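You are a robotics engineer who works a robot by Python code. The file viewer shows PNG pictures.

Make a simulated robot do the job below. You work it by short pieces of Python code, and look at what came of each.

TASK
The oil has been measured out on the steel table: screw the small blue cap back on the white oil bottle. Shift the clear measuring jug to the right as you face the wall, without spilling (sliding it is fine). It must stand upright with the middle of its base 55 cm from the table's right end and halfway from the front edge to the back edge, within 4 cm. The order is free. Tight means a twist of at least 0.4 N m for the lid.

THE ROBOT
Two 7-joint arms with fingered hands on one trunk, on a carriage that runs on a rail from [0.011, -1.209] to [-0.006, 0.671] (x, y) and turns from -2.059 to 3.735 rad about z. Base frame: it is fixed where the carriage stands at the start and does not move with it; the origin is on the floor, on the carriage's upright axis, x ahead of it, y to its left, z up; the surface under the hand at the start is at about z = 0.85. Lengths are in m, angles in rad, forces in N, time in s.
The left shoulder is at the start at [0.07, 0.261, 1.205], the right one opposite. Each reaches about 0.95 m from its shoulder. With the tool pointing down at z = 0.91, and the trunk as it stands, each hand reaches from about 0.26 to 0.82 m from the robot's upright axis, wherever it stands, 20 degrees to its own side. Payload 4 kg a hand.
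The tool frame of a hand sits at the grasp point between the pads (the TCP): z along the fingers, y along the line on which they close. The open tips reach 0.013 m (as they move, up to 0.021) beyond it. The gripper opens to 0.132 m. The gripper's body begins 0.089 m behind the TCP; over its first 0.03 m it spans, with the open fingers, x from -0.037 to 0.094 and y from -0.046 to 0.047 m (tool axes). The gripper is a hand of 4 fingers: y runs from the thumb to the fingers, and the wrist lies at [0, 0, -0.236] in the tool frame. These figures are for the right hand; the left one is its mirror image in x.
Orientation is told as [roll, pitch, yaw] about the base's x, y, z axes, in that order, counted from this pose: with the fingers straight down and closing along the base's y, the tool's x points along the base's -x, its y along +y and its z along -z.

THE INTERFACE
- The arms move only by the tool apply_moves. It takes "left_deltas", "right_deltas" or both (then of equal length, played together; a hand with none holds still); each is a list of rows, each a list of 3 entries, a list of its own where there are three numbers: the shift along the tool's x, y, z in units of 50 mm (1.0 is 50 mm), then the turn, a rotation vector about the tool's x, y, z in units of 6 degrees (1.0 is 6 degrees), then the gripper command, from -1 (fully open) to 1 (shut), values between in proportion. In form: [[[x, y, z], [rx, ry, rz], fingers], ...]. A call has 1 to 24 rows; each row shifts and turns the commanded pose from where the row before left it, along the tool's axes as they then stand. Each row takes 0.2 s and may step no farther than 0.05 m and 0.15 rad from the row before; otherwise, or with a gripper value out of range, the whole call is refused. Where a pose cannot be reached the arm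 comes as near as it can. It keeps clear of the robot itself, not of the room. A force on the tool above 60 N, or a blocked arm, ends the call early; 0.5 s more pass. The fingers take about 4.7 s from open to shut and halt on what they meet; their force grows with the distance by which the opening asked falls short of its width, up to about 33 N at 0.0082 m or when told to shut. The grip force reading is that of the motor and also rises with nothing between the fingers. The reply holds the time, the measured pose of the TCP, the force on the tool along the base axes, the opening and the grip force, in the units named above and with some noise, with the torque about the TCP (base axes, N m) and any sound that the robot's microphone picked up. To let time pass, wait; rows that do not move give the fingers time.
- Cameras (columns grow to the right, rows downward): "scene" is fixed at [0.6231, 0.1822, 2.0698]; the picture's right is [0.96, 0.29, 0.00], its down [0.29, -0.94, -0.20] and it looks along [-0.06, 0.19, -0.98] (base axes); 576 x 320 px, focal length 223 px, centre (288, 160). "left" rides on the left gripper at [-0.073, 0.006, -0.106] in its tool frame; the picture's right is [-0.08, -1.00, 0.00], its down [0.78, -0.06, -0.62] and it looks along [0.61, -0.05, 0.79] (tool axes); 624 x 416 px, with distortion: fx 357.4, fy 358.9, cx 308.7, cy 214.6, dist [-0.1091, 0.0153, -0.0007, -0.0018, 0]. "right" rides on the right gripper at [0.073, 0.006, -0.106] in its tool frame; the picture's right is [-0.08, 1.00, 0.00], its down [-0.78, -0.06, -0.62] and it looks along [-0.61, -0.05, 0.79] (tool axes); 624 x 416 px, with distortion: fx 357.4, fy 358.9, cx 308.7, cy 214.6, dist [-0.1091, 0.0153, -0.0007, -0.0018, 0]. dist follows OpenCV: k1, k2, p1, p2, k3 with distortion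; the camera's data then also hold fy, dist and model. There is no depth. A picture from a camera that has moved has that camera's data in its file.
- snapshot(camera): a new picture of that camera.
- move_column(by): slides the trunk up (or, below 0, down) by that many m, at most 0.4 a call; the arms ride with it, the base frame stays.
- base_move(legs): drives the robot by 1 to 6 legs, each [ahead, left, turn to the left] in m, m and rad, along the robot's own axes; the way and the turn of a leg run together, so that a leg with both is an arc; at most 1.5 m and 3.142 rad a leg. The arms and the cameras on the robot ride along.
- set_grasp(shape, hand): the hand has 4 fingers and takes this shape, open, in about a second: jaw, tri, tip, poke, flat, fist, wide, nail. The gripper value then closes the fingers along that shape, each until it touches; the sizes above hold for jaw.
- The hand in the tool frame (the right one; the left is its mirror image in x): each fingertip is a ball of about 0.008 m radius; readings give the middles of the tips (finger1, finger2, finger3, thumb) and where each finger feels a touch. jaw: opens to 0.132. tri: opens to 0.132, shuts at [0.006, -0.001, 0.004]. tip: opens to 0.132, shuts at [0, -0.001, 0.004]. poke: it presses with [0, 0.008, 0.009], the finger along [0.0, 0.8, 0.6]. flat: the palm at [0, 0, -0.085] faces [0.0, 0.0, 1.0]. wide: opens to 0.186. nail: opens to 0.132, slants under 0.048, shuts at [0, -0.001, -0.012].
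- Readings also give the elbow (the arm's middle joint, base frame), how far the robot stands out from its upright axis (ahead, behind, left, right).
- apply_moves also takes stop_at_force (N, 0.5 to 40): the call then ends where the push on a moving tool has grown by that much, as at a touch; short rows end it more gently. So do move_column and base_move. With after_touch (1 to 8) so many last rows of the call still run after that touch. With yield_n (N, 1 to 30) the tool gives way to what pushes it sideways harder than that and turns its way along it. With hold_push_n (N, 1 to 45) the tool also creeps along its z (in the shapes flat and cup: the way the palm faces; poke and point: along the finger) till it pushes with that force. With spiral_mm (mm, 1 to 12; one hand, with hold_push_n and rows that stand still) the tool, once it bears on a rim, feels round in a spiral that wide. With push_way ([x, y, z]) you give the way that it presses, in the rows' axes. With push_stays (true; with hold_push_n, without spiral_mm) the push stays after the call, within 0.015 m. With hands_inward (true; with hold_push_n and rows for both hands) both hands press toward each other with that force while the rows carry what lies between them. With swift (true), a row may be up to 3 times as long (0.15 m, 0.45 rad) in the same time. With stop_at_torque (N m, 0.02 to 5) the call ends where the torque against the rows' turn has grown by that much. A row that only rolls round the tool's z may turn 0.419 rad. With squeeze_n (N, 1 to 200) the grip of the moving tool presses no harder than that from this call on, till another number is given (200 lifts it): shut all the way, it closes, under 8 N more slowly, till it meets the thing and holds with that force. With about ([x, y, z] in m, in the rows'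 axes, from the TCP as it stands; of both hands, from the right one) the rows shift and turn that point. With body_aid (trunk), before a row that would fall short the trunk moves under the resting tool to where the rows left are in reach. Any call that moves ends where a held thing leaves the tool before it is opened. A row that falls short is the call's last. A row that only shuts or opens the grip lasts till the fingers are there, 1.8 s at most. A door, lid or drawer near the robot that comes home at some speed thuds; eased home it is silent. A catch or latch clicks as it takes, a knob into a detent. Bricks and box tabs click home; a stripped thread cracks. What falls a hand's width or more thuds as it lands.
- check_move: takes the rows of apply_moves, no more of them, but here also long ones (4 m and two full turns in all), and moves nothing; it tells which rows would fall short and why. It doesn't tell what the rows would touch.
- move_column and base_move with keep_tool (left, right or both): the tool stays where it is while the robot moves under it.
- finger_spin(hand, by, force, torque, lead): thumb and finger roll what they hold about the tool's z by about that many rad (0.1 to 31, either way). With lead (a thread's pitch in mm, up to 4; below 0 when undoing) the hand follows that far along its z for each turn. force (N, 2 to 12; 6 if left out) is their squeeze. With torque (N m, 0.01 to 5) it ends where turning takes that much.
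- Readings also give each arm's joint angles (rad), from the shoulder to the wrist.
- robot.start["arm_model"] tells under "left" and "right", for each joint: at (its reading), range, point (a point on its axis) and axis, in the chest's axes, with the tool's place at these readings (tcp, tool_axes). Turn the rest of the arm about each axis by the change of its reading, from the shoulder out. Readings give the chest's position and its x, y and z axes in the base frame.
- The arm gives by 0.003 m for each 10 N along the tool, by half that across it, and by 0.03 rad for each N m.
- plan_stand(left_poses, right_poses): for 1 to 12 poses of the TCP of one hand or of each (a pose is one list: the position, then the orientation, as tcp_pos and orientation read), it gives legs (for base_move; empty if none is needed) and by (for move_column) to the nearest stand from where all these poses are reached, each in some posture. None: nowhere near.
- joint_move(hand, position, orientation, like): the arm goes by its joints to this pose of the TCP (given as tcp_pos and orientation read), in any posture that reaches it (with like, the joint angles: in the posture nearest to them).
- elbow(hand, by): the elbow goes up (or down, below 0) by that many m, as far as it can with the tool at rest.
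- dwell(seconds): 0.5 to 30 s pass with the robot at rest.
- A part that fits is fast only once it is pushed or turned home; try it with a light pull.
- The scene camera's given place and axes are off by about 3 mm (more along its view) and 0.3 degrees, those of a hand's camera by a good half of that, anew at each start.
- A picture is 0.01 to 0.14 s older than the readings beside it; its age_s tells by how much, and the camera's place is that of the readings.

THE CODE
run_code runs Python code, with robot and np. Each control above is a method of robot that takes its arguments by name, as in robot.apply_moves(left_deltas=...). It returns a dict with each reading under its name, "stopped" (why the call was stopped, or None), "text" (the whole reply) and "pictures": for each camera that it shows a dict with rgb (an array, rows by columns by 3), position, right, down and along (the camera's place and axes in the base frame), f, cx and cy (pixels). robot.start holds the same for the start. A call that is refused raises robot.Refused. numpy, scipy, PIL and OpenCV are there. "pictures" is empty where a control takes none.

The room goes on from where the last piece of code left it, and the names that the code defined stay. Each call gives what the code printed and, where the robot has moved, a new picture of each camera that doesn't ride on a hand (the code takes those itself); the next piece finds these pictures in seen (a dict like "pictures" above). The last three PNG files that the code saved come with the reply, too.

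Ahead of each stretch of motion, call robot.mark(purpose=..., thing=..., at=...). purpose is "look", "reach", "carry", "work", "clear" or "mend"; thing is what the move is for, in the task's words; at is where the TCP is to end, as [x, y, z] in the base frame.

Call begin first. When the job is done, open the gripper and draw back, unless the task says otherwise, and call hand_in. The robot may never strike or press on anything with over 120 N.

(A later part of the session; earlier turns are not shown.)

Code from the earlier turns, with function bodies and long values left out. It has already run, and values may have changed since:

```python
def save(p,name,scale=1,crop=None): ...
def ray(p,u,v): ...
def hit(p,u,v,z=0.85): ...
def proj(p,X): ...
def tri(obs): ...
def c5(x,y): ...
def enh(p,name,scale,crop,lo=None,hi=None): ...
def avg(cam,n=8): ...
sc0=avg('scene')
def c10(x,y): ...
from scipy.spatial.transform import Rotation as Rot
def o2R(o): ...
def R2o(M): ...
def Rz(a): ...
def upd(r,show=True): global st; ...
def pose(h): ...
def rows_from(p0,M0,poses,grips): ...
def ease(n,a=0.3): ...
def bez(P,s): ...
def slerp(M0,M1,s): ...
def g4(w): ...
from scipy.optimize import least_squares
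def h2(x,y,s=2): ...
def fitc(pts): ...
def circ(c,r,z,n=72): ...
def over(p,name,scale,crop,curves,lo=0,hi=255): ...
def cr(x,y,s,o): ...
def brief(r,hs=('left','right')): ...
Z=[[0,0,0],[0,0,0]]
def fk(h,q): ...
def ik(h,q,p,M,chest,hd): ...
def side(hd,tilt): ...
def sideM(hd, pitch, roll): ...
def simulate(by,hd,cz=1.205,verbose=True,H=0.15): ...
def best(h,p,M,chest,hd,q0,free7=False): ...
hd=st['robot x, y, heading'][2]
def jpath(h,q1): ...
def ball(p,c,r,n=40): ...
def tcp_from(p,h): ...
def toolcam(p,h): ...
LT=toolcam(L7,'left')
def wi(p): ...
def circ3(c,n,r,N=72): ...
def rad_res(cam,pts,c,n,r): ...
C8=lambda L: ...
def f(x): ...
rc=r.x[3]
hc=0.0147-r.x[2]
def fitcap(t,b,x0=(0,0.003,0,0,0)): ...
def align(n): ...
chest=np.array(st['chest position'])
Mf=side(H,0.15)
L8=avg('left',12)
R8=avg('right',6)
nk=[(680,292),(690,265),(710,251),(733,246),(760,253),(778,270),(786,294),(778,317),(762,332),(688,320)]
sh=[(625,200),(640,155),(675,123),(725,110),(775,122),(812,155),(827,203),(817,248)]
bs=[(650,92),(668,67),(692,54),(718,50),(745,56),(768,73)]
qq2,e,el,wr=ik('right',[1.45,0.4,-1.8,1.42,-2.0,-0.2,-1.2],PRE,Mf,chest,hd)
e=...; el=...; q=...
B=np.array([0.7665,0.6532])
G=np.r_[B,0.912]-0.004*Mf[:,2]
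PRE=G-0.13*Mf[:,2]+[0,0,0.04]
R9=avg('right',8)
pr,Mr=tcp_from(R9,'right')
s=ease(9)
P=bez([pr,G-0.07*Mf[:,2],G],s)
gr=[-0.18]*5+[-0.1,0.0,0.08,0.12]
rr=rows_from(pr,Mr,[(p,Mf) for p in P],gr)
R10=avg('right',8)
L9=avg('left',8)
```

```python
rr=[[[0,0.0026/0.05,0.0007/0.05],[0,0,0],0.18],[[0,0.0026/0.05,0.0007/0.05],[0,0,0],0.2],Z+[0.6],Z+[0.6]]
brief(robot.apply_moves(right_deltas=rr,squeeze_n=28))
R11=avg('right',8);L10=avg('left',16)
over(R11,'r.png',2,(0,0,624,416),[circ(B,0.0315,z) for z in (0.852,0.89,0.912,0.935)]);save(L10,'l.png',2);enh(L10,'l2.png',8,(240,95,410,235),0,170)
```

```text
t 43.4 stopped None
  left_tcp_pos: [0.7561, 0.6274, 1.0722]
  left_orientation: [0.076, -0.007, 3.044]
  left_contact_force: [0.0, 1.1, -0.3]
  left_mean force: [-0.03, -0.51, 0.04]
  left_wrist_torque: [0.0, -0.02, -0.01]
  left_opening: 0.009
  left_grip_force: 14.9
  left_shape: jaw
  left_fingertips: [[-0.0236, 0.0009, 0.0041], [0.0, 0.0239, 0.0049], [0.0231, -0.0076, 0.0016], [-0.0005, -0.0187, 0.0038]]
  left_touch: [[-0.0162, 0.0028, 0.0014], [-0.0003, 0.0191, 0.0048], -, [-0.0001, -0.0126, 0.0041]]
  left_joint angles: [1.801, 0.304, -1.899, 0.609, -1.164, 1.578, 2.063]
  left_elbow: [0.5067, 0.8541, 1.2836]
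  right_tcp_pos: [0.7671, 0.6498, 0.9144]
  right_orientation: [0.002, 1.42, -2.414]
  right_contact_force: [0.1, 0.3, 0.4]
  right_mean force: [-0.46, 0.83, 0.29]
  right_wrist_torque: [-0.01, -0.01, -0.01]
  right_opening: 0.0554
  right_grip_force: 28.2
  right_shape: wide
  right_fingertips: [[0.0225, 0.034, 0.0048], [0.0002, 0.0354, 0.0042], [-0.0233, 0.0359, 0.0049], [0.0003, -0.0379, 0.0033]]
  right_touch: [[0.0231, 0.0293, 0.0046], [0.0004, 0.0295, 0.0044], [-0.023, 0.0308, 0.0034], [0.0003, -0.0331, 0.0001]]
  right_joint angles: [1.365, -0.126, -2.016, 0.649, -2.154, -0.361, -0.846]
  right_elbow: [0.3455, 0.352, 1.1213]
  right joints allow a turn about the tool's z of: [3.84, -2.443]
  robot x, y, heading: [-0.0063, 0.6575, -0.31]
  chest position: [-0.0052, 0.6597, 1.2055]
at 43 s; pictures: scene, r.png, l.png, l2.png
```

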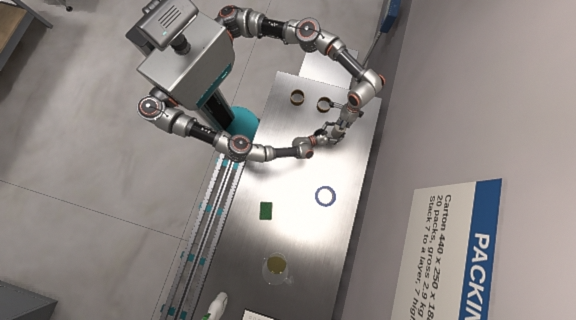

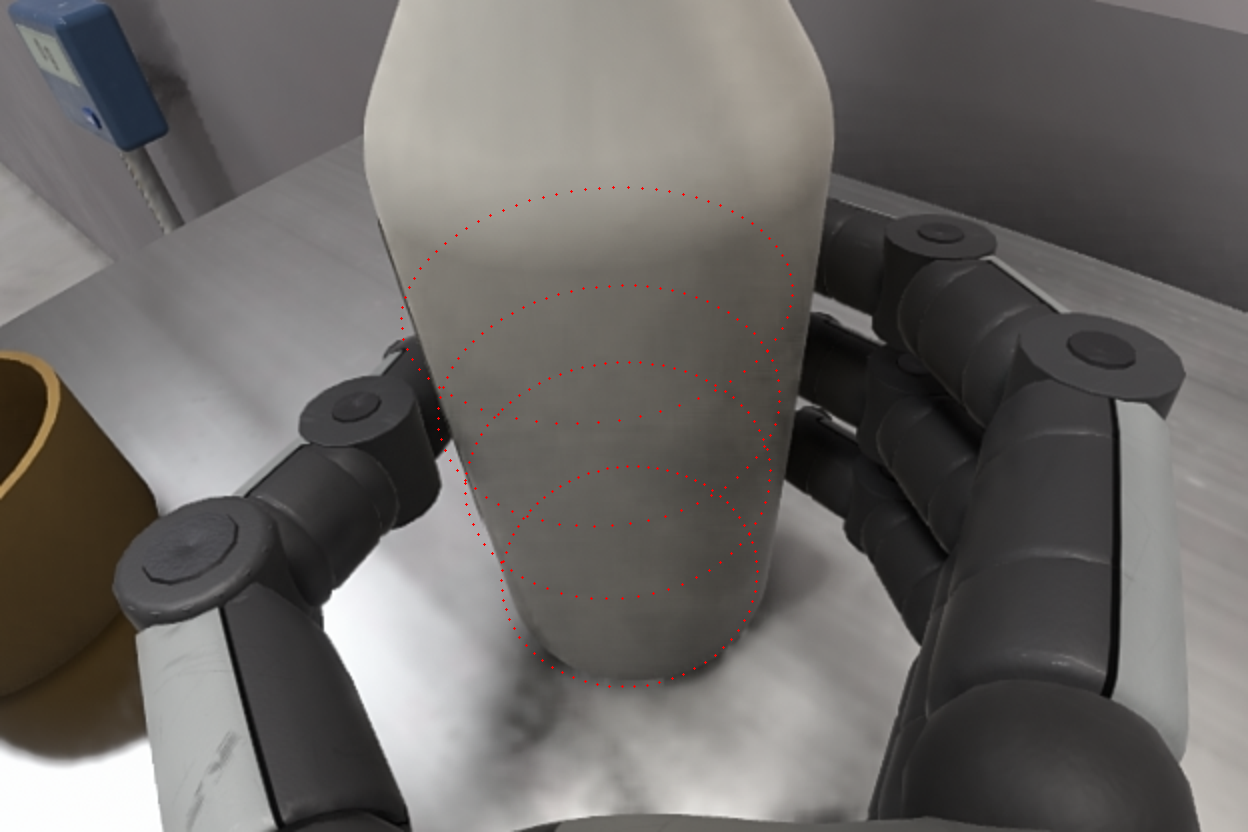

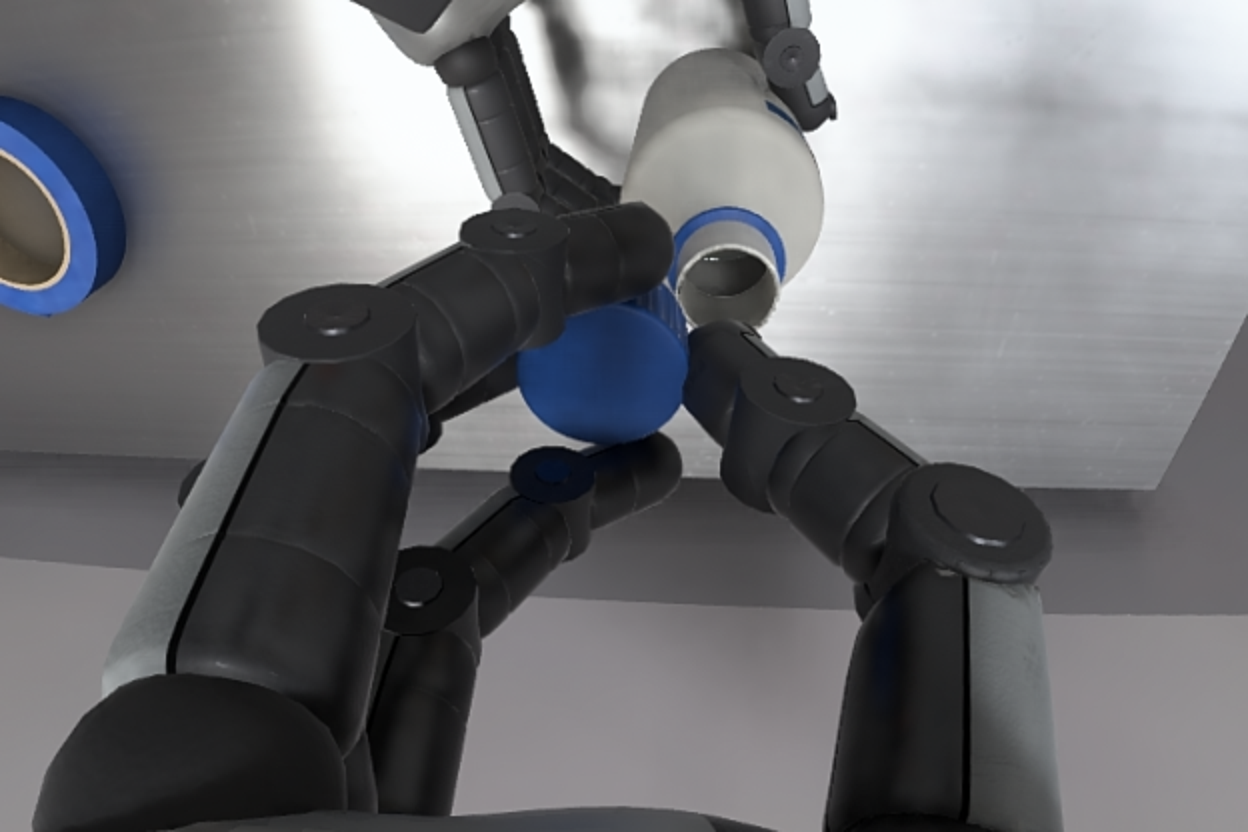

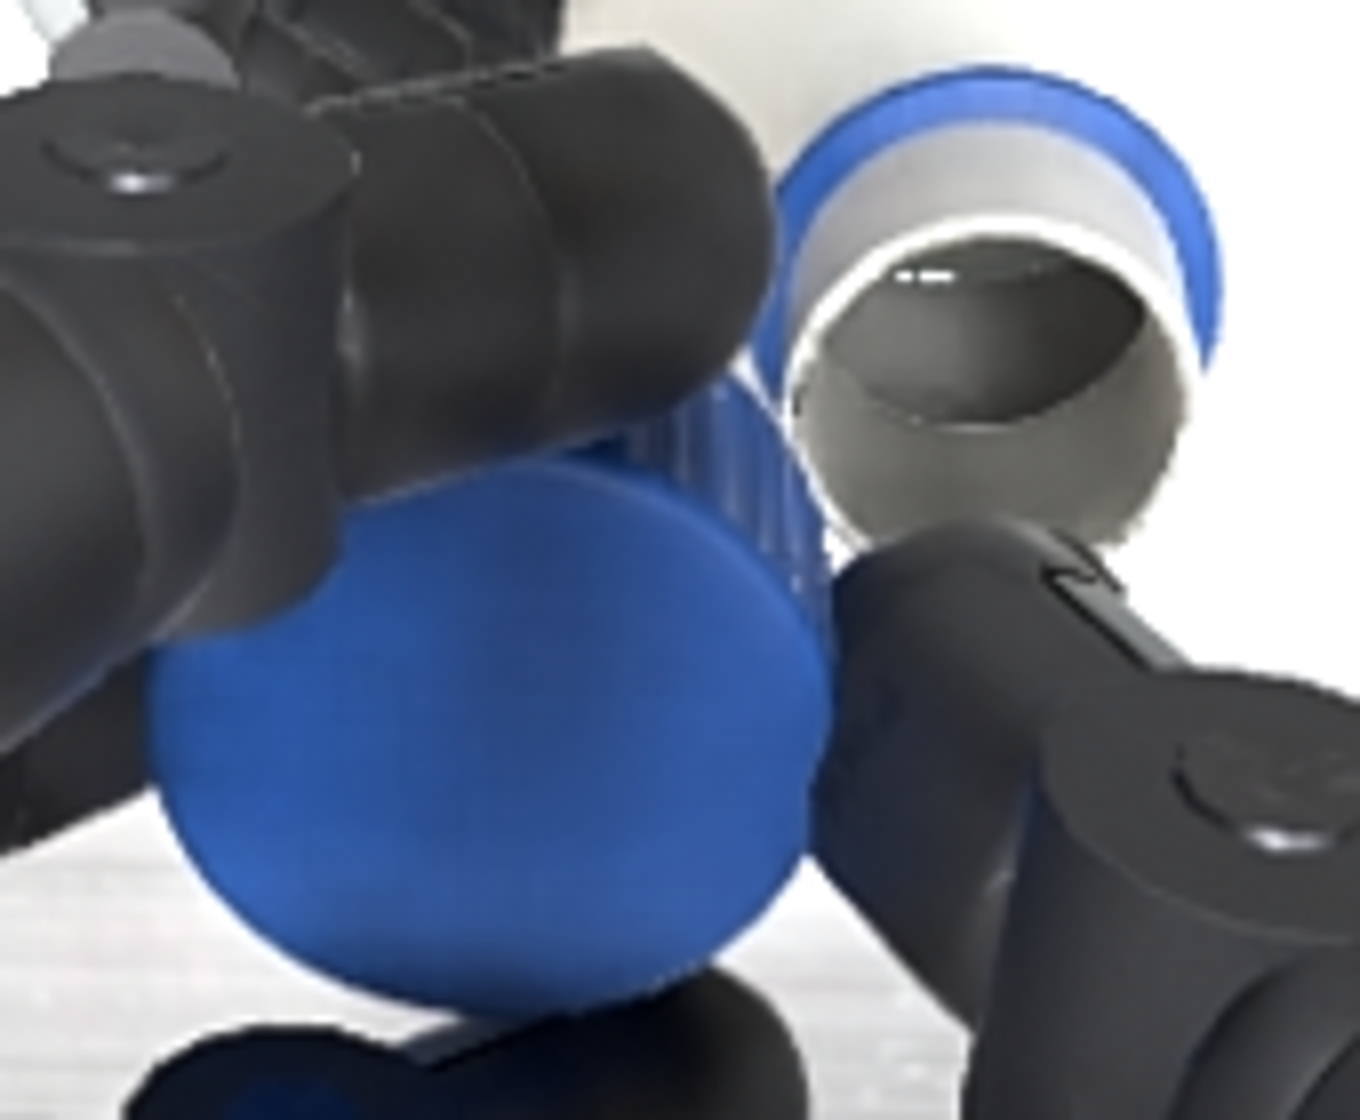

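```python
D8=lambda L:[cr(x,y,8,(240,95)) for x,y in L]
t10=D8([(143,700),(158,785),(215,880),(310,962),(420,1008),(530,1018),(650,995),(745,935),(805,850),(835,700),(560,450),(680,490)]);b10=D8([(730,370),(780,420),(815,485),(832,560)])
ct,nc=fitcap(t10,b10)
nk10=D8([(780,405),(800,320),(870,245),(990,212),(1100,240),(1175,310),(1205,400),(805,490),(1185,490)])
ring10=D8([(780,185),(860,105),(985,62),(1100,90),(1185,170),(1224,280),(1208,370),(752,350)])
for z in (1.0135,1.0155,1.0175): print('neck',z,fitc([hit(L10,*p,z) for p in nk10]))
for z in (0.998,1.0,1.002): print('ring',z,fitc([hit(L10,*p,z) for p in ring10]))
print('base',fitc([hit(L10,*h2(*p),0.853) for p in [(649,90),(667,65),(691,52),(717,48),(744,54)]]))
print('sh',fitc([hit(L10,*h2(*p),0.961) for p in [(621,197),(636,153),(671,121),(721,108),(771,120),(808,152),(823,200),(813,246)]]))
over(wi(L10),'l.png',8,(240,95,410,235),[circ3(ct,nc,rc),circ3(ct+hc*nc,nc,rc)],0,170)
# tool pose from the averaged camera axes
def toolpose(p,h,ref):
    Cw=np.c_[p['right'],p['down'],p['along']];Ct=np.c_[ref['right'],ref['down'],ref['along']]
    M=Rot.from_matrix(Cw@Ct.T).as_matrix();return p['position']-M@ref['position'],M
print(toolpose(L10,'left',LT)[0],R2o(toolpose(L10,'left',LT)[1]))
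```

```text
[-0.0014  0.003   0.0008  0.0066 -0.0669] [ 0.25  0.07 -0.21 -0.16  0.02  0.04  0.17  0.03 -0.19  0.2  -0.18  0.14 -0.09  0.02 -0.03 -0.05]
neck 1.0135 (array([0.7672, 0.6491]), np.float64(0.01333048830367345), np.float64(0.0002785499044413289))
neck 1.0155 (array([0.7662, 0.649 ]), np.float64(0.01316880863956516), np.float64(0.0002751714944420274))
neck 1.0175 (array([0.7652, 0.6488]), np.float64(0.013007128975502933), np.float64(0.0002717930844427372))
ring 0.998 (array([0.7665, 0.6493]), np.float64(0.016067219312979004), np.float64(0.00020089954742907423))
ring 1.0 (array([0.7656, 0.6492]), np.float64(0.015889090495758536), np.float64(0.000198672279719123))
ring 1.002 (array([0.7647, 0.649 ]), np.float64(0.015710961678526227), np.float64(0.00019644501200938655))
base (array([0.7649, 0.6503]), np.float64(0.030788708952471953), np.float64(0.00015091720000317364))
sh (array([0.7659, 0.6494]), np.float64(0.031629426451859365), np.float64(0.00023388537667656703))
[0.7576 0.6261 1.0717] [ 0.0795 -0.0083  3.0451]
at 43 s; pictures: l.png
```

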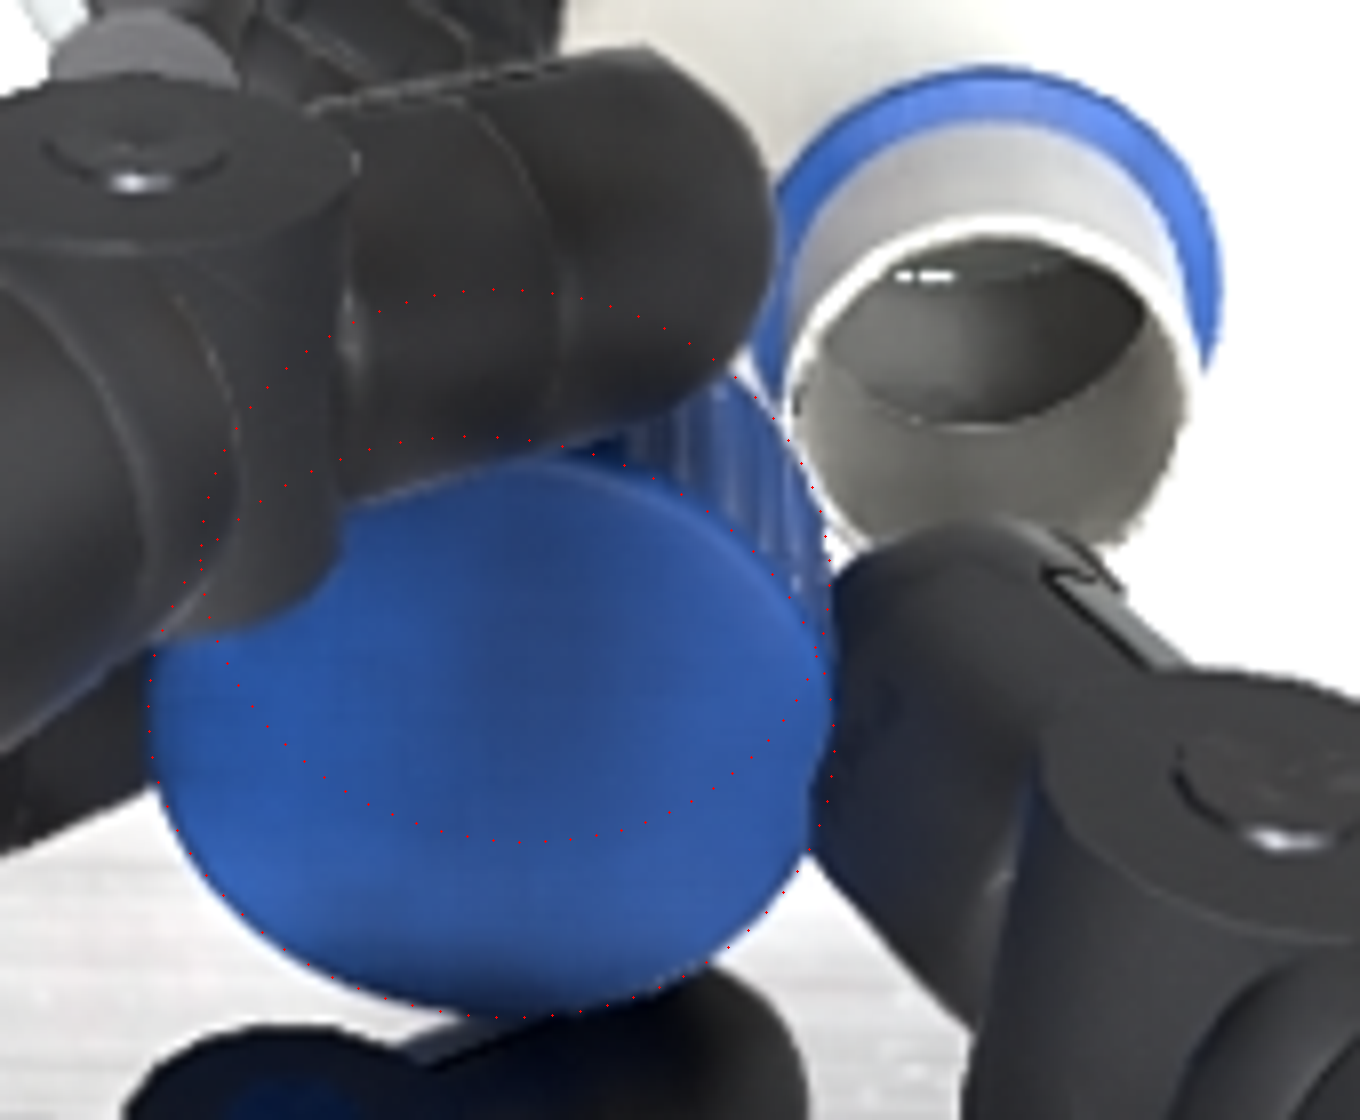

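```python
pl,Ml=toolpose(L10,'left',LT)
bias=np.array([0.0014,0,0])
NK=np.array([0.7658,0.649,1.016])+Ml@bias
A=align(nc);Mg=o2R([0,0,3.68])@A
cb=ct+hc*nc+bias
goal=NK+[0,0,0.005]-Mg@cb;print(NK,goal)
robot.mark(purpose='carry',thing='small blue cap',at=(goal-[0,0,0.014]).tolist())
s=ease(8)
P=bez([pl,goal+[0,0,0.028],goal],s)
rl=rows_from(pl,Ml,list(zip(P,slerp(Ml,Mg,s))),1.0)
brief(robot.apply_moves(left_deltas=rl),['left'])
L11=avg('left',16);pl,Ml=toolpose(L11,'left',LT);print(pl,R2o(Ml),R2o(Mg))
NA=NK-Ml@bias
over(L11,'l.png',6,(215,50,405,240),[circ(NA,0.0132,1.016),circ(NA,0.0159,1.0),circ(NA+[0,0.0004,0],0.0316,0.961),circ3(pl+Ml@ct,Ml@nc,rc)],0,200)
```

```text
[0.7672 0.6489 1.016 ] [0.7656 0.6515 1.0362]
t 45.4 stopped None
  left_tcp_pos: [0.7643, 0.6535, 1.0364]
  left_orientation: [0.066, -0.012, -2.602]
  left_contact_force: [-0.3, 0.7, 0.0]
  left_wrist_torque: [-0.01, -0.01, -0.02]
  left_opening: 0.009
  left_grip_force: 15.1
  left_shape: jaw
  left_fingertips: [[-0.0236, 0.0009, 0.0041], [0.0, 0.0239, 0.0049], [0.0231, -0.0083, 0.0005], [-0.0005, -0.0187, 0.0038]]
  left_touch: [[-0.0157, 0.0029, 0.0014], [0.0002, 0.0191, 0.0051], -, [-0.0003, -0.0122, 0.0043]]
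  left_joint angles: [1.808, 0.382, -1.998, 0.742, -1.138, 1.457, 2.719]
  left_elbow: [0.5044, 0.8852, 1.2749]
  left joints allow a turn about the tool's z of: [5.76, -0.349]
  robot x, y, heading: [-0.0063, 0.6575, -0.31]
  chest position: [-0.0062, 0.6585, 1.2053]
[0.7648 0.6534 1.0373] [ 0.0676 -0.0107 -2.6039] [ 0.0668 -0.0066 -2.6034]
at 45 s; pictures: scene, l.png
```

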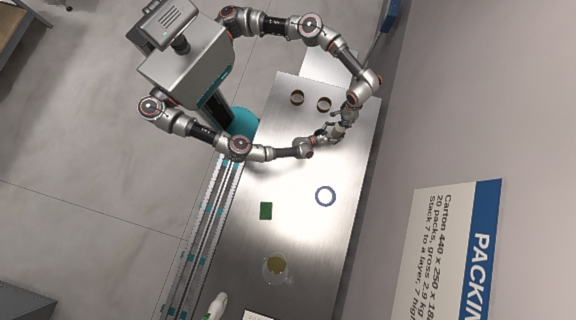

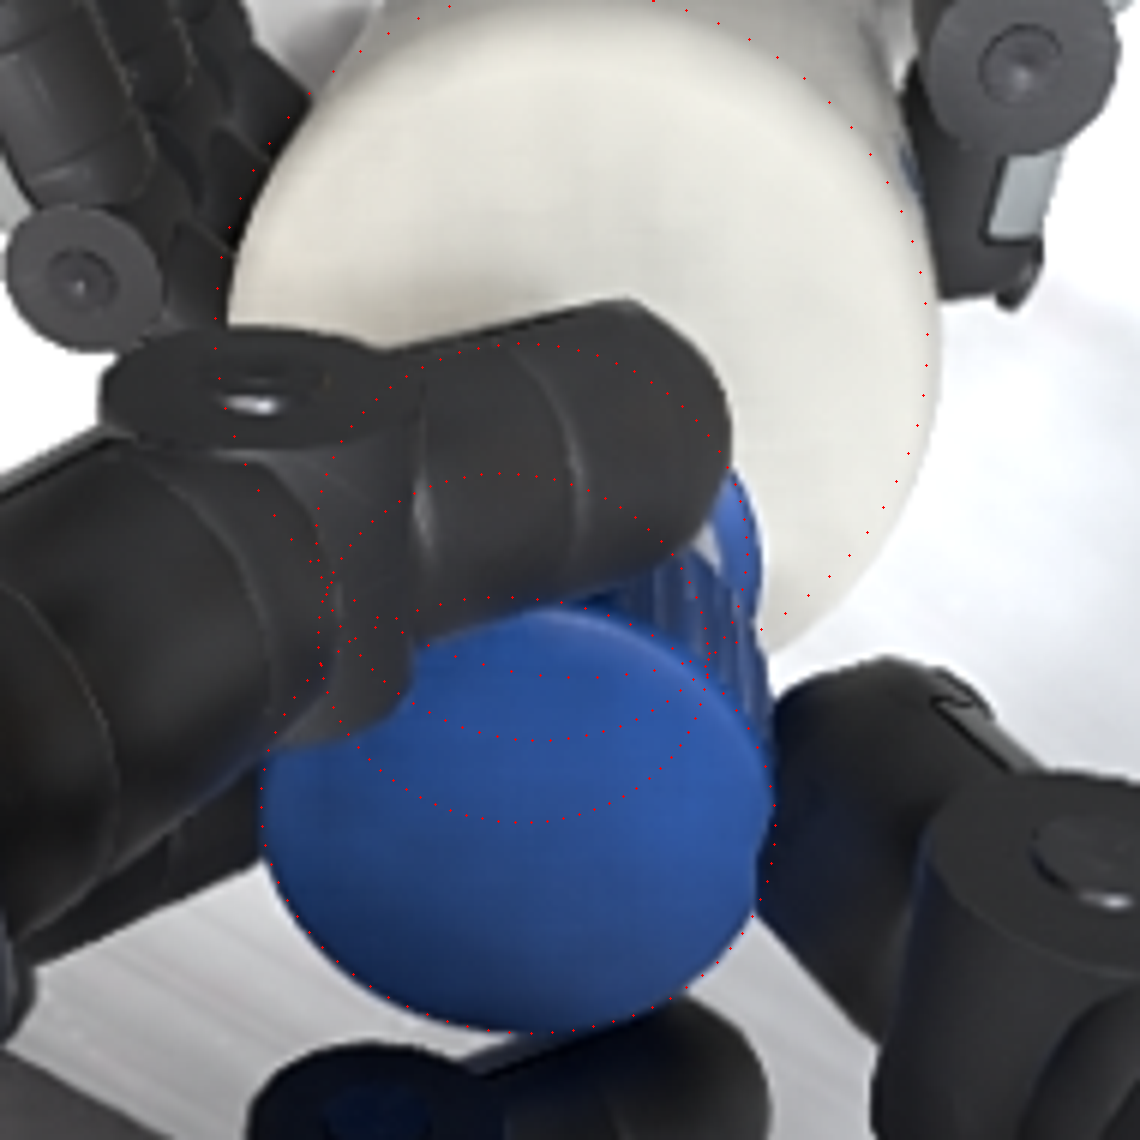

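```python
E6=lambda L:[cr(x,y,6,(215,50)) for x,y in L]
def fitfix(p,pts,z,r,c0):
    X=np.array([hit(p,*q,z)[:2] for q in pts]);return least_squares(lambda c:(np.linalg.norm(X-c,axis=1)-r)*1000,c0[:2]).x
cs=fitfix(L11,E6([(228,320),(245,220),(290,135),(941,340),(930,450),(890,540),(830,608),(775,650)]),0.961,0.0316,NA)
print(cs,NA,pl+Ml@(ct+hc*nc))
NA2=np.r_[cs-[0,0.0004],1.016];corr=NA2-(pl+Ml@(ct+hc*nc));print(corr)
P=[pl+np.r_[corr[:2],-0.003]]+[pl+np.r_[corr[:2],-0.003-0.0025*k] for k in range(1,8)]
brief(robot.apply_moves(left_deltas=rows_from(pl,Ml,[(p,Ml) for p in P],1.0),stop_at_force=3.5))
L12=avg('left',16);pl,Ml=toolpose(L12,'left',LT);print(pl,R2o(Ml),pl+Ml@(ct+hc*nc))
over(L12,'l.png',6,(215,50,405,240),[circ(NA2,0.0159,1.0),circ(NA2+[0,0.0004,0],0.0316,0.961),circ3(pl+Ml@ct,Ml@nc,rc)],0,200)
```

```text
[0.7667 0.6504] [0.766  0.6481 1.016 ] [0.7651 0.65   1.0221]
[ 0.0015  0.     -0.0061]
t 46.8 stopped stopped in row 4 (left hand): the force on the tool changed by as much as was asked; the commanded pose now lies on the row's line, as far along as the tool got
  left_tcp_pos: [0.7667, 0.6517, 1.0327]
  left_orientation: [0.066, -0.012, -2.604]
  left_contact_force: [-0.6, 0.6, 0.5]
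  left_wrist_torque: [0.0, 0.02, -0.02]
  left_opening: 0.0097
  left_grip_force: 14.8
  left_shape: jaw
  left_fingertips: [[-0.0231, 0.0002, 0.0041], [0.0, 0.0239, 0.0049], [0.0231, -0.0083, 0.0005], [-0.0005, -0.0187, 0.0038]]
  left_touch: [[-0.016, 0.0032, 0.0016], [0.0005, 0.0193, 0.0046], -, [0.0006, -0.0121, 0.004]]
  left_joint angles: [1.798, 0.372, -1.997, 0.717, -1.138, 1.456, 2.705]
  left_elbow: [0.5076, 0.8831, 1.2741]
  right_tcp_pos: [0.768, 0.648, 0.9133]
  right_orientation: [-0.003, 1.419, -2.422]
  right_contact_force: [1.6, -0.6, -0.4]
  right_wrist_torque: [-0.01, 0.05, 0.01]
  right_opening: 0.0551
  right_grip_force: 28.0
  right_shape: wide
  right_fingertips: [[0.0225, 0.034, 0.0048], [0.0002, 0.0354, 0.0042], [-0.0233, 0.0359, 0.0049], [0.0003, -0.0379, 0.0033]]
  right_touch: [[0.0225, 0.0287, 0.0036], [-0.0006, 0.0305, 0.0033], [-0.0235, 0.0309, 0.0035], [0.0001, -0.0335, -0.0001]]
  right_joint angles: [1.368, -0.124, -2.016, 0.653, -2.152, -0.361, -0.846]
  right_elbow: [0.343, 0.349, 1.1171]
  left joints allow a turn about the tool's z of: [5.585, -0.349]
  robot x, y, heading: [-0.0063, 0.6575, -0.312]
  chest position: [-0.0065, 0.6584, 1.2053]
  stopped in row 4 (left hand): the force on the tool changed by as much as was asked; the commanded pose now lies on the row's line, as far along as the tool got
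[0.7673 0.6514 1.0323] [ 0.0687 -0.0102 -2.6052] [0.7676 0.648  1.0171]
at 47 s; pictures: scene, l.png
```

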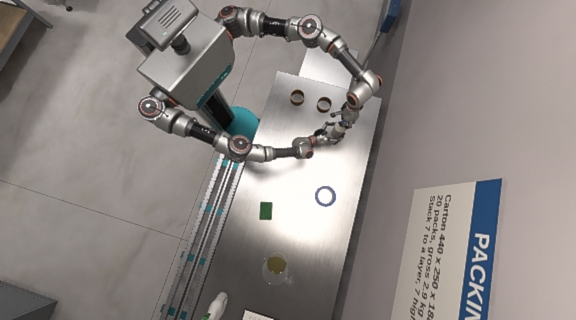

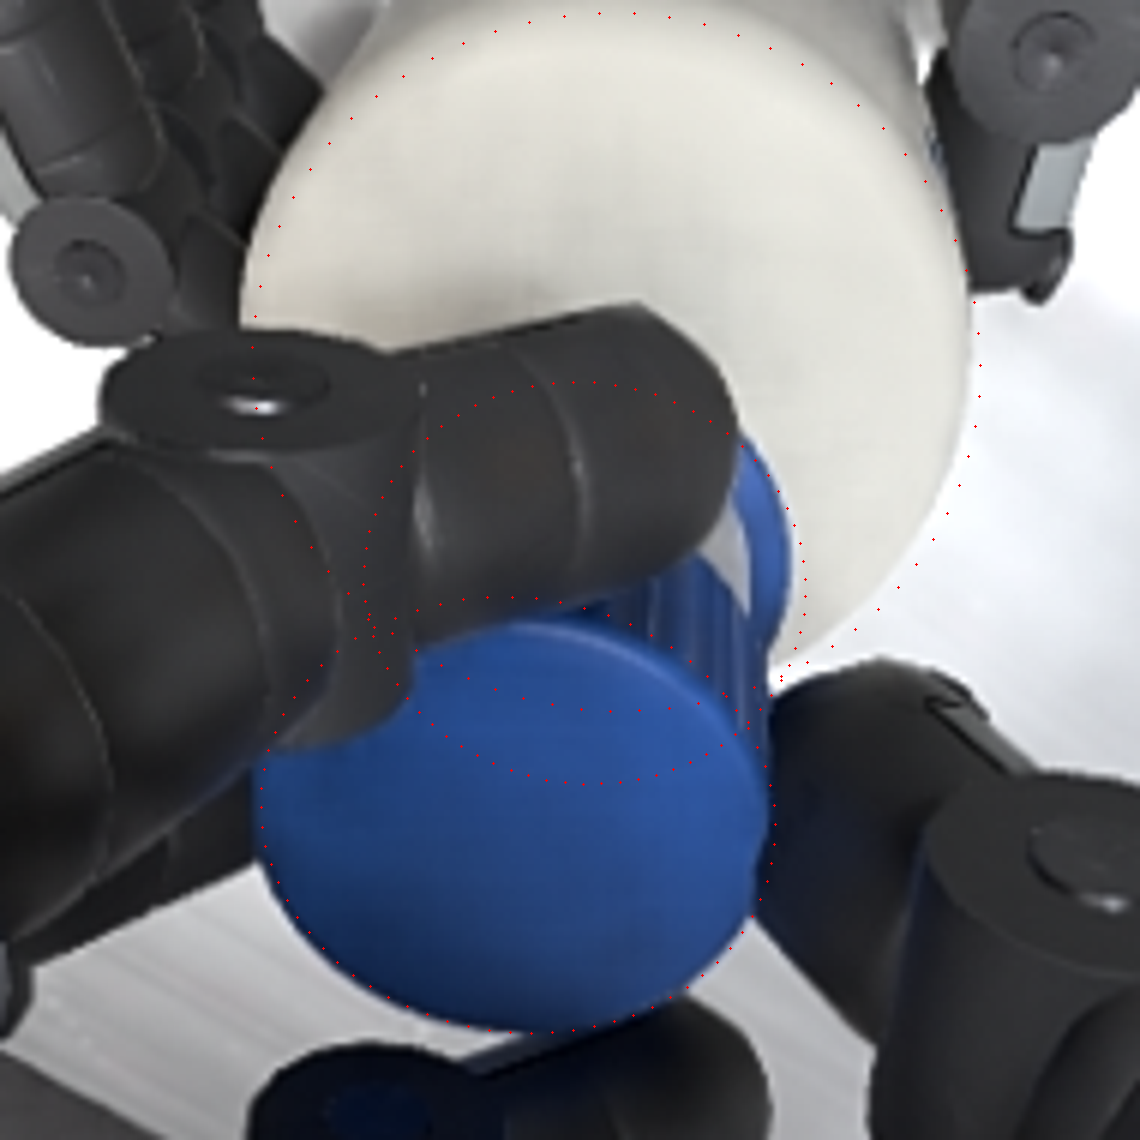

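```python
cs=fitfix(L12,E6([(240,315),(255,220),(300,125),(972,340),(962,450),(920,545),(855,615),(790,658)]),0.961,0.0316,NA)
crg=fitfix(L12,E6([(742,435),(770,475),(788,520),(793,570),(785,620),(770,650)]),1.0,0.0159,NA)
print('shoulder',cs,'ring',crg)
ct2,nc2=fitcap(E6([(250,800),(258,862),(295,930),(365,988),(450,1022),(540,1033),(630,1015),(700,975),(750,915),(770,810),(560,612),(650,640)]),E6([(700,552),(735,590),(755,635),(768,690)]))
print(pl+Ml@(ct2+hc*nc2),Ml@nc2)
for c in (cs-[0,0.0004],crg): print(Ml.T@(np.r_[c,1.017]-(pl+Ml@(ct2+hc*nc2))))
over(L12,'l.png',16,(300,110,360,190),[circ(crg,0.0159,1.0),circ(crg,0.0132,1.0),circ(crg,0.0132,1.0165),circ3(pl+Ml@(ct2+hc*nc2),Ml@nc2,rc)],0,200)
```

```text
shoulder [0.7661 0.6489] ring [0.7657 0.648 ]
[-0.0019  0.0034 -0.0004 -0.0303 -0.0458] [ 0.08  0.08  0.04 -0.12 -0.18  0.04  0.09  0.08  0.05 -0.02 -0.1   0.17 -0.1   0.03 -0.12  0.02]
[0.767  0.647  1.0184] [-0.0231 -0.0404 -0.9989]
[-0.     -0.0019  0.0012]
[-0.0006 -0.0017  0.0013]
at 47 s; pictures: l.png
```

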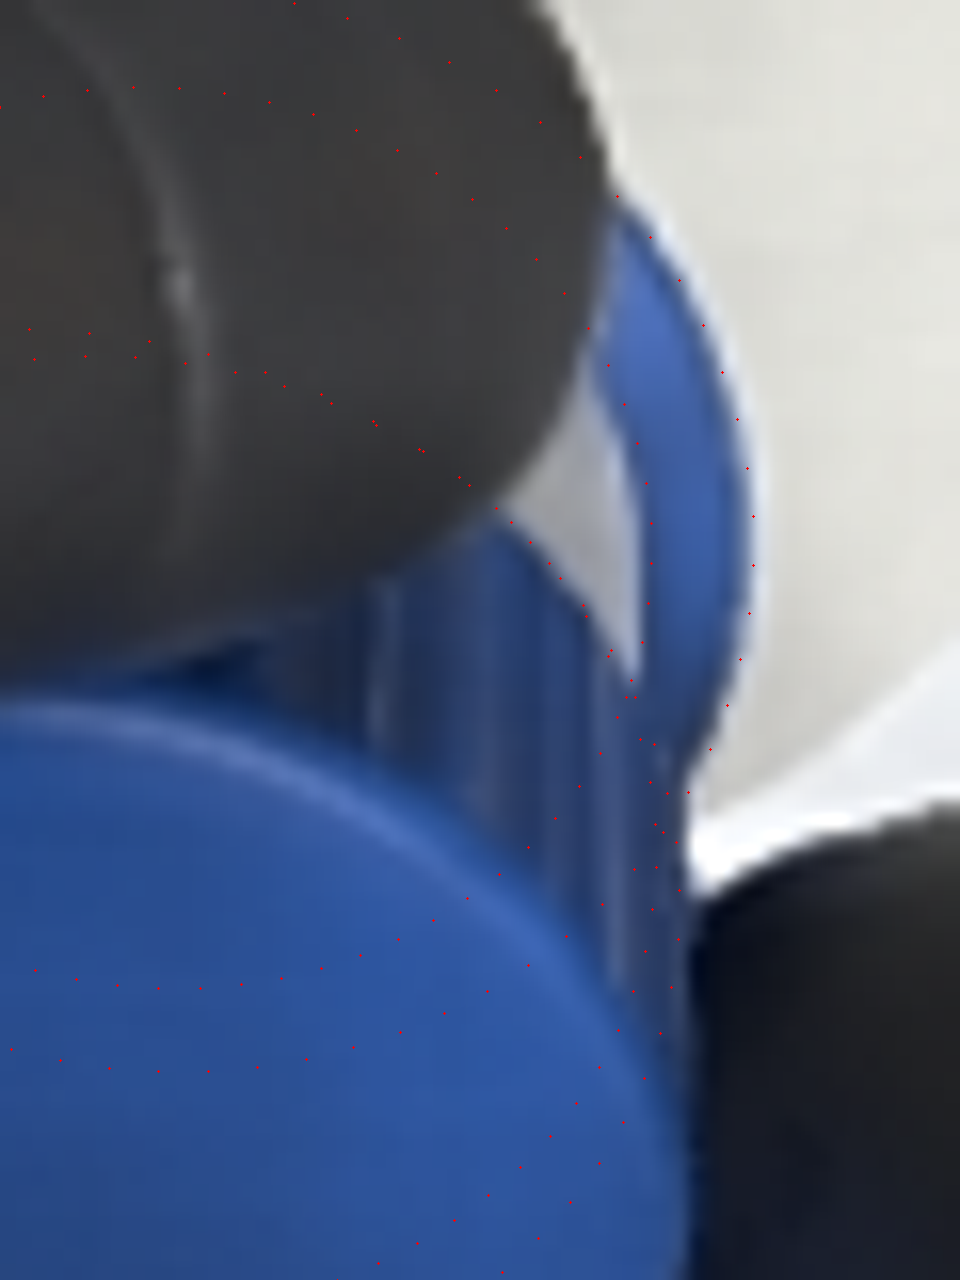

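```python
robot.mark(purpose='carry',thing='small blue cap',at=[0.766,0.653,1.024])
dn=Ml.T@np.array([0,0,-1.])
sh=np.array([-0.0003,-0.0019,0]);sh-=dn*(sh@dn)
rows=[[(sh/0.05).tolist(),[0,0,0],1.0],Z+[1.0]]+[[(dn*0.0015/0.05).tolist(),[0,0,0],1.0]]*9
brief(robot.apply_moves(left_deltas=rows,stop_at_force=3.5))
def look():
    global pl,Ml,LL
    LL=avg('left',16);pl,Ml=toolpose(LL,'left',LT);print(pl,R2o(Ml),pl+Ml@(ct+hc*nc))
    over(LL,'l.png',6,(215,50,405,240),[circ(crg,0.0159,1.0),circ(cs,0.0316,0.961),circ3(pl+Ml@ct,Ml@nc,rc)],0,200)
look()
```

```text
t 49.5 stopped stopped in row 11 (left hand): the force on the tool changed by as much as was asked; the commanded pose now lies on the row's line, as far along as the tool got
  left_tcp_pos: [0.7653, 0.6535, 1.0219]
  left_orientation: [0.066, -0.01, -2.604]
  left_contact_force: [-0.5, -1.1, 0.4]
  left_wrist_torque: [0.05, 0.03, -0.05]
  left_opening: 0.0098
  left_grip_force: 15.4
  left_shape: jaw
  left_fingertips: [[-0.0231, 0.0002, 0.0041], [0.0, 0.0239, 0.0049], [0.0231, -0.0083, 0.0005], [-0.0005, -0.0187, 0.0038]]
  left_touch: [[-0.0163, 0.0039, 0.0008], [0.0006, 0.0188, 0.0054], -, [0.0006, -0.0119, 0.0039]]
  left_joint angles: [1.789, 0.384, -1.997, 0.745, -1.145, 1.438, 2.719]
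  left_elbow: [0.5082, 0.8847, 1.2688]
  right_tcp_pos: [0.7679, 0.6483, 0.9131]
  right_orientation: [0.013, 1.419, -2.404]
  right_contact_force: [0.8, 0.1, -0.2]
  right_wrist_torque: [-0.08, -0.04, 0.05]
  right_opening: 0.0551
  right_grip_force: 27.9
  right_shape: wide
  right_fingertips: [[0.0225, 0.034, 0.0048], [0.0002, 0.0354, 0.0042], [-0.0233, 0.0359, 0.0049], [0.0003, -0.0379, 0.0033]]
  right_touch: [[0.0223, 0.0292, 0.004], [-0.0001, 0.0301, 0.0045], [-0.0226, 0.0316, 0.0036], [-0.0013, -0.0333, 0.0001]]
  right_joint angles: [1.368, -0.124, -2.016, 0.653, -2.152, -0.36, -0.848]
  right_elbow: [0.343, 0.349, 1.1171]
  left joints allow a turn about the tool's z of: [5.76, -0.349]
  robot x, y, heading: [-0.0063, 0.6575, -0.31]
  chest position: [-0.0064, 0.6584, 1.2053]
  stopped in row 11 (left hand): the force on the tool changed by as much as was asked; the commanded pose now lies on the row's line, as far along as the tool got
[0.7646 0.6532 1.0221] [ 0.0684 -0.0073 -2.6047] [0.765  0.6498 1.0069]
at 50 s; pictures: scene, l.png
```

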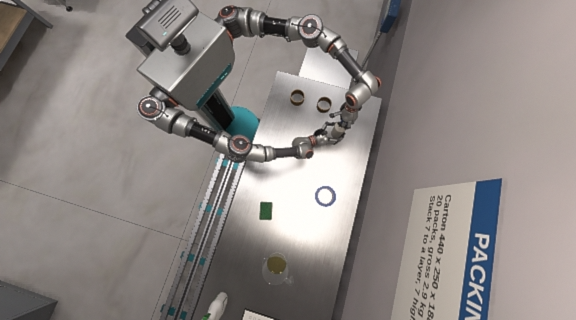

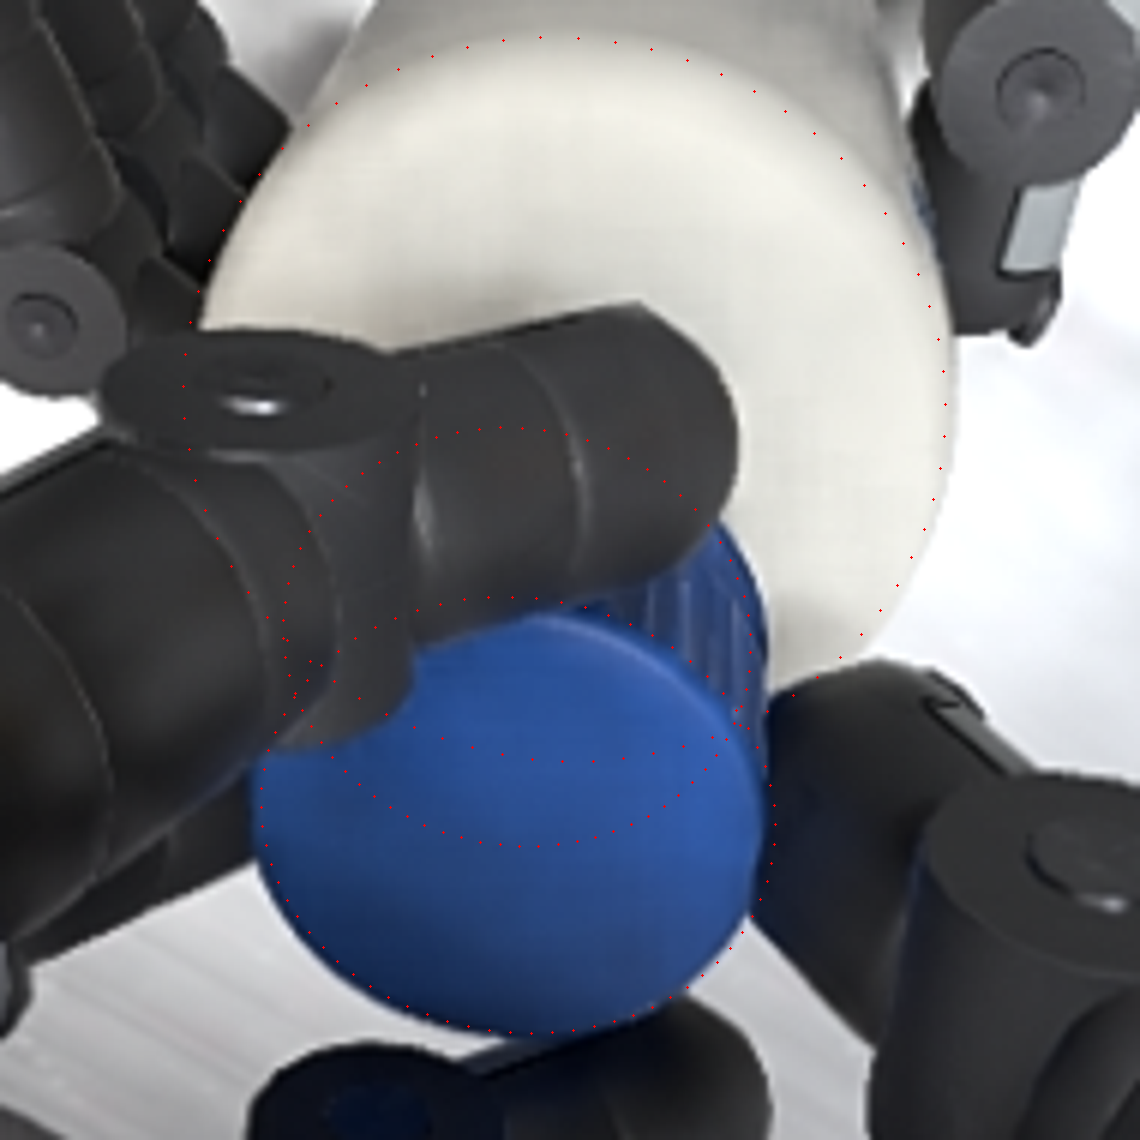

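```python
robot.mark(purpose='work',thing='small blue cap',at=[0.767,0.649,1.019])
dn=Ml.T@np.array([0,0,-1.]);print(dn)
ab=[-0.0002,0.0033,0.0]
row=[[0,0,0],(dn*0.145/np.radians(6)).tolist(),1.0]
brief(robot.apply_moves(left_deltas=[row]*22,about=ab,hold_push_n=3,push_way=dn.tolist(),stop_at_torque=0.5))
look()
```

```text
[ 0.0073 -0.0683  0.9976]
t 54.5 stopped None
  left_tcp_pos: [0.7679, 0.6467, 1.0199]
  left_orientation: [0.075, -0.005, 0.487]
  left_contact_force: [-0.1, -3.4, 3.8]
  left_wrist_torque: [-0.07, -0.06, 0.03]
  left_opening: 0.009
  left_grip_force: 15.0
  left_shape: jaw
  left_fingertips: [[-0.0225, -0.0007, 0.0053], [0.0006, 0.0237, 0.006], [0.0231, -0.0083, 0.0005], [-0.0005, -0.0187, 0.0038]]
  left_touch: [[-0.0157, 0.0035, 0.0017], [-0.0002, 0.0192, 0.0052], -, [0.0003, -0.0122, 0.004]]
  left_joint angles: [1.717, 0.229, -1.899, 0.468, -1.288, 1.628, -0.559]
  left_elbow: [0.5074, 0.8253, 1.2504]
  right_tcp_pos: [0.7674, 0.6491, 0.9135]
  right_orientation: [0.012, 1.42, -2.404]
  right_contact_force: [-1.1, 1.5, -0.2]
  right_wrist_torque: [-0.07, -0.02, 0.01]
  right_opening: 0.0551
  right_grip_force: 28.5
  right_shape: wide
  right_fingertips: [[0.0225, 0.034, 0.0048], [0.0002, 0.0354, 0.0042], [-0.0233, 0.0359, 0.0049], [0.0003, -0.0379, 0.0033]]
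  right_touch: [[0.0232, 0.0292, 0.0029], [0.0003, 0.0301, 0.0034], [-0.0229, 0.0312, 0.0042], [-0.0004, -0.0325, -0.0001]]
  right_joint angles: [1.367, -0.126, -2.016, 0.653, -2.152, -0.358, -0.85]
  right_elbow: [0.339, 0.3513, 1.1158]
  left joints allow a turn about the tool's z of: [2.443, -3.491]
  robot x, y, heading: [-0.0063, 0.6575, -0.31]
  chest position: [-0.0065, 0.6583, 1.2053]
[0.7677 0.6463 1.0201] [ 0.0771 -0.006   0.4867] [0.7675 0.6498 1.0049]
at 54 s; pictures: scene, l.png
```

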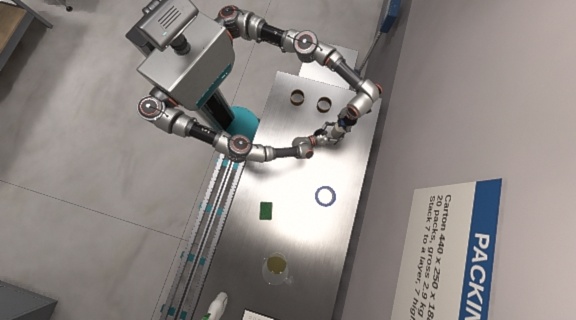

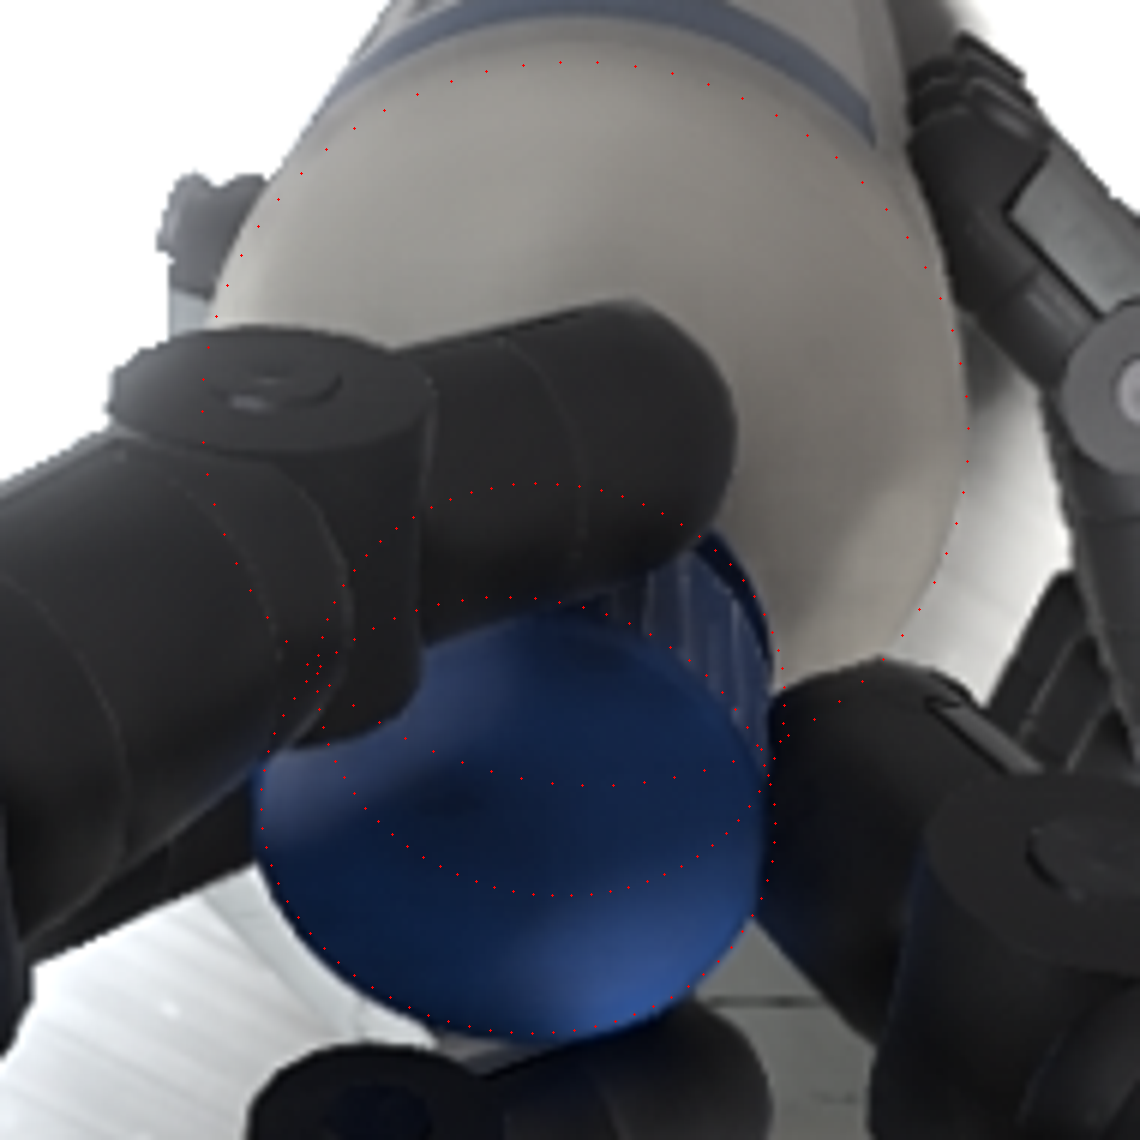

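```python
dn=Ml.T@np.array([0,0,-1.])
row=[[0,0,0],(dn*0.115/np.radians(6)).tolist(),1.0]
print(robot.check_move(left_deltas=[row]*20)['text'])
brief(robot.apply_moves(left_deltas=[row]*20,about=ab,hold_push_n=3,push_way=dn.tolist(),stop_at_torque=0.45,squeeze_n=28))
look()
```

```text
every row is in reach
left fingertips at the last pose, as now bent (base frame): [[0.763, 0.625, 1.014], [0.792, 0.642, 1.015], [0.766, 0.672, 1.017], [0.75, 0.652, 1.014]]
t 58.1 stopped stopped in row 14 (left hand): the torque grew by the amount asked; the commanded pose is now the measured one
  left_tcp_pos: [0.7635, 0.6476, 1.0201]
  left_orientation: [0.075, -0.015, -1.024]
  left_contact_force: [0.4, -1.5, -0.6]
  left_wrist_torque: [0.03, 0.04, 0.37]
  left_opening: 0.0088
  left_grip_force: 28.3
  left_shape: jaw
  left_fingertips: [[-0.0229, -0.0113, -0.0021], [0.0002, 0.0266, 0.0059], [0.023, -0.0137, -0.0019], [0.0, -0.0163, 0.0031]]
  left_touch: [-, [-0.0014, 0.0206, 0.0053], -, [0.0009, -0.0105, 0.0032]]
  left_joint angles: [1.738, 0.358, -1.827, 0.749, -1.386, 1.515, -1.915]
  left_elbow: [0.5089, 0.875, 1.2572]
  right_tcp_pos: [0.7689, 0.6488, 0.913]
  right_orientation: [0.02, 1.419, -2.423]
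  right_contact_force: [0.3, 1.2, -0.2]
  right_wrist_torque: [-0.04, -0.08, -0.33]
  right_opening: 0.0556
  right_grip_force: 27.6
  right_shape: wide
  right_fingertips: [[0.0225, 0.034, 0.0048], [0.0003, 0.0337, 0.005], [-0.0234, 0.0353, 0.005], [-0.0009, -0.0389, 0.0035]]
  right_touch: [[0.0238, 0.0279, 0.0041], [0.0, 0.0291, 0.0039], [-0.0228, 0.0303, 0.004], [0.0006, -0.033, 0.0011]]
  right_joint angles: [1.356, -0.119, -1.983, 0.661, -2.131, -0.328, -0.899]
  right_elbow: [0.3408, 0.3511, 1.1155]
  left joints allow a turn about the tool's z of: [1.047, -4.887]
  robot x, y, heading: [-0.0063, 0.6575, -0.312]
  chest position: [-0.0062, 0.6582, 1.2053]
  stopped in row 14 (left hand): the torque grew by the amount asked; the commanded pose is now the measured one
[0.7647 0.6466 1.0197] [ 0.0767 -0.0143 -1.0257] [0.7682 0.647  1.0046]
at 58 s; pictures: scene, l.png
```

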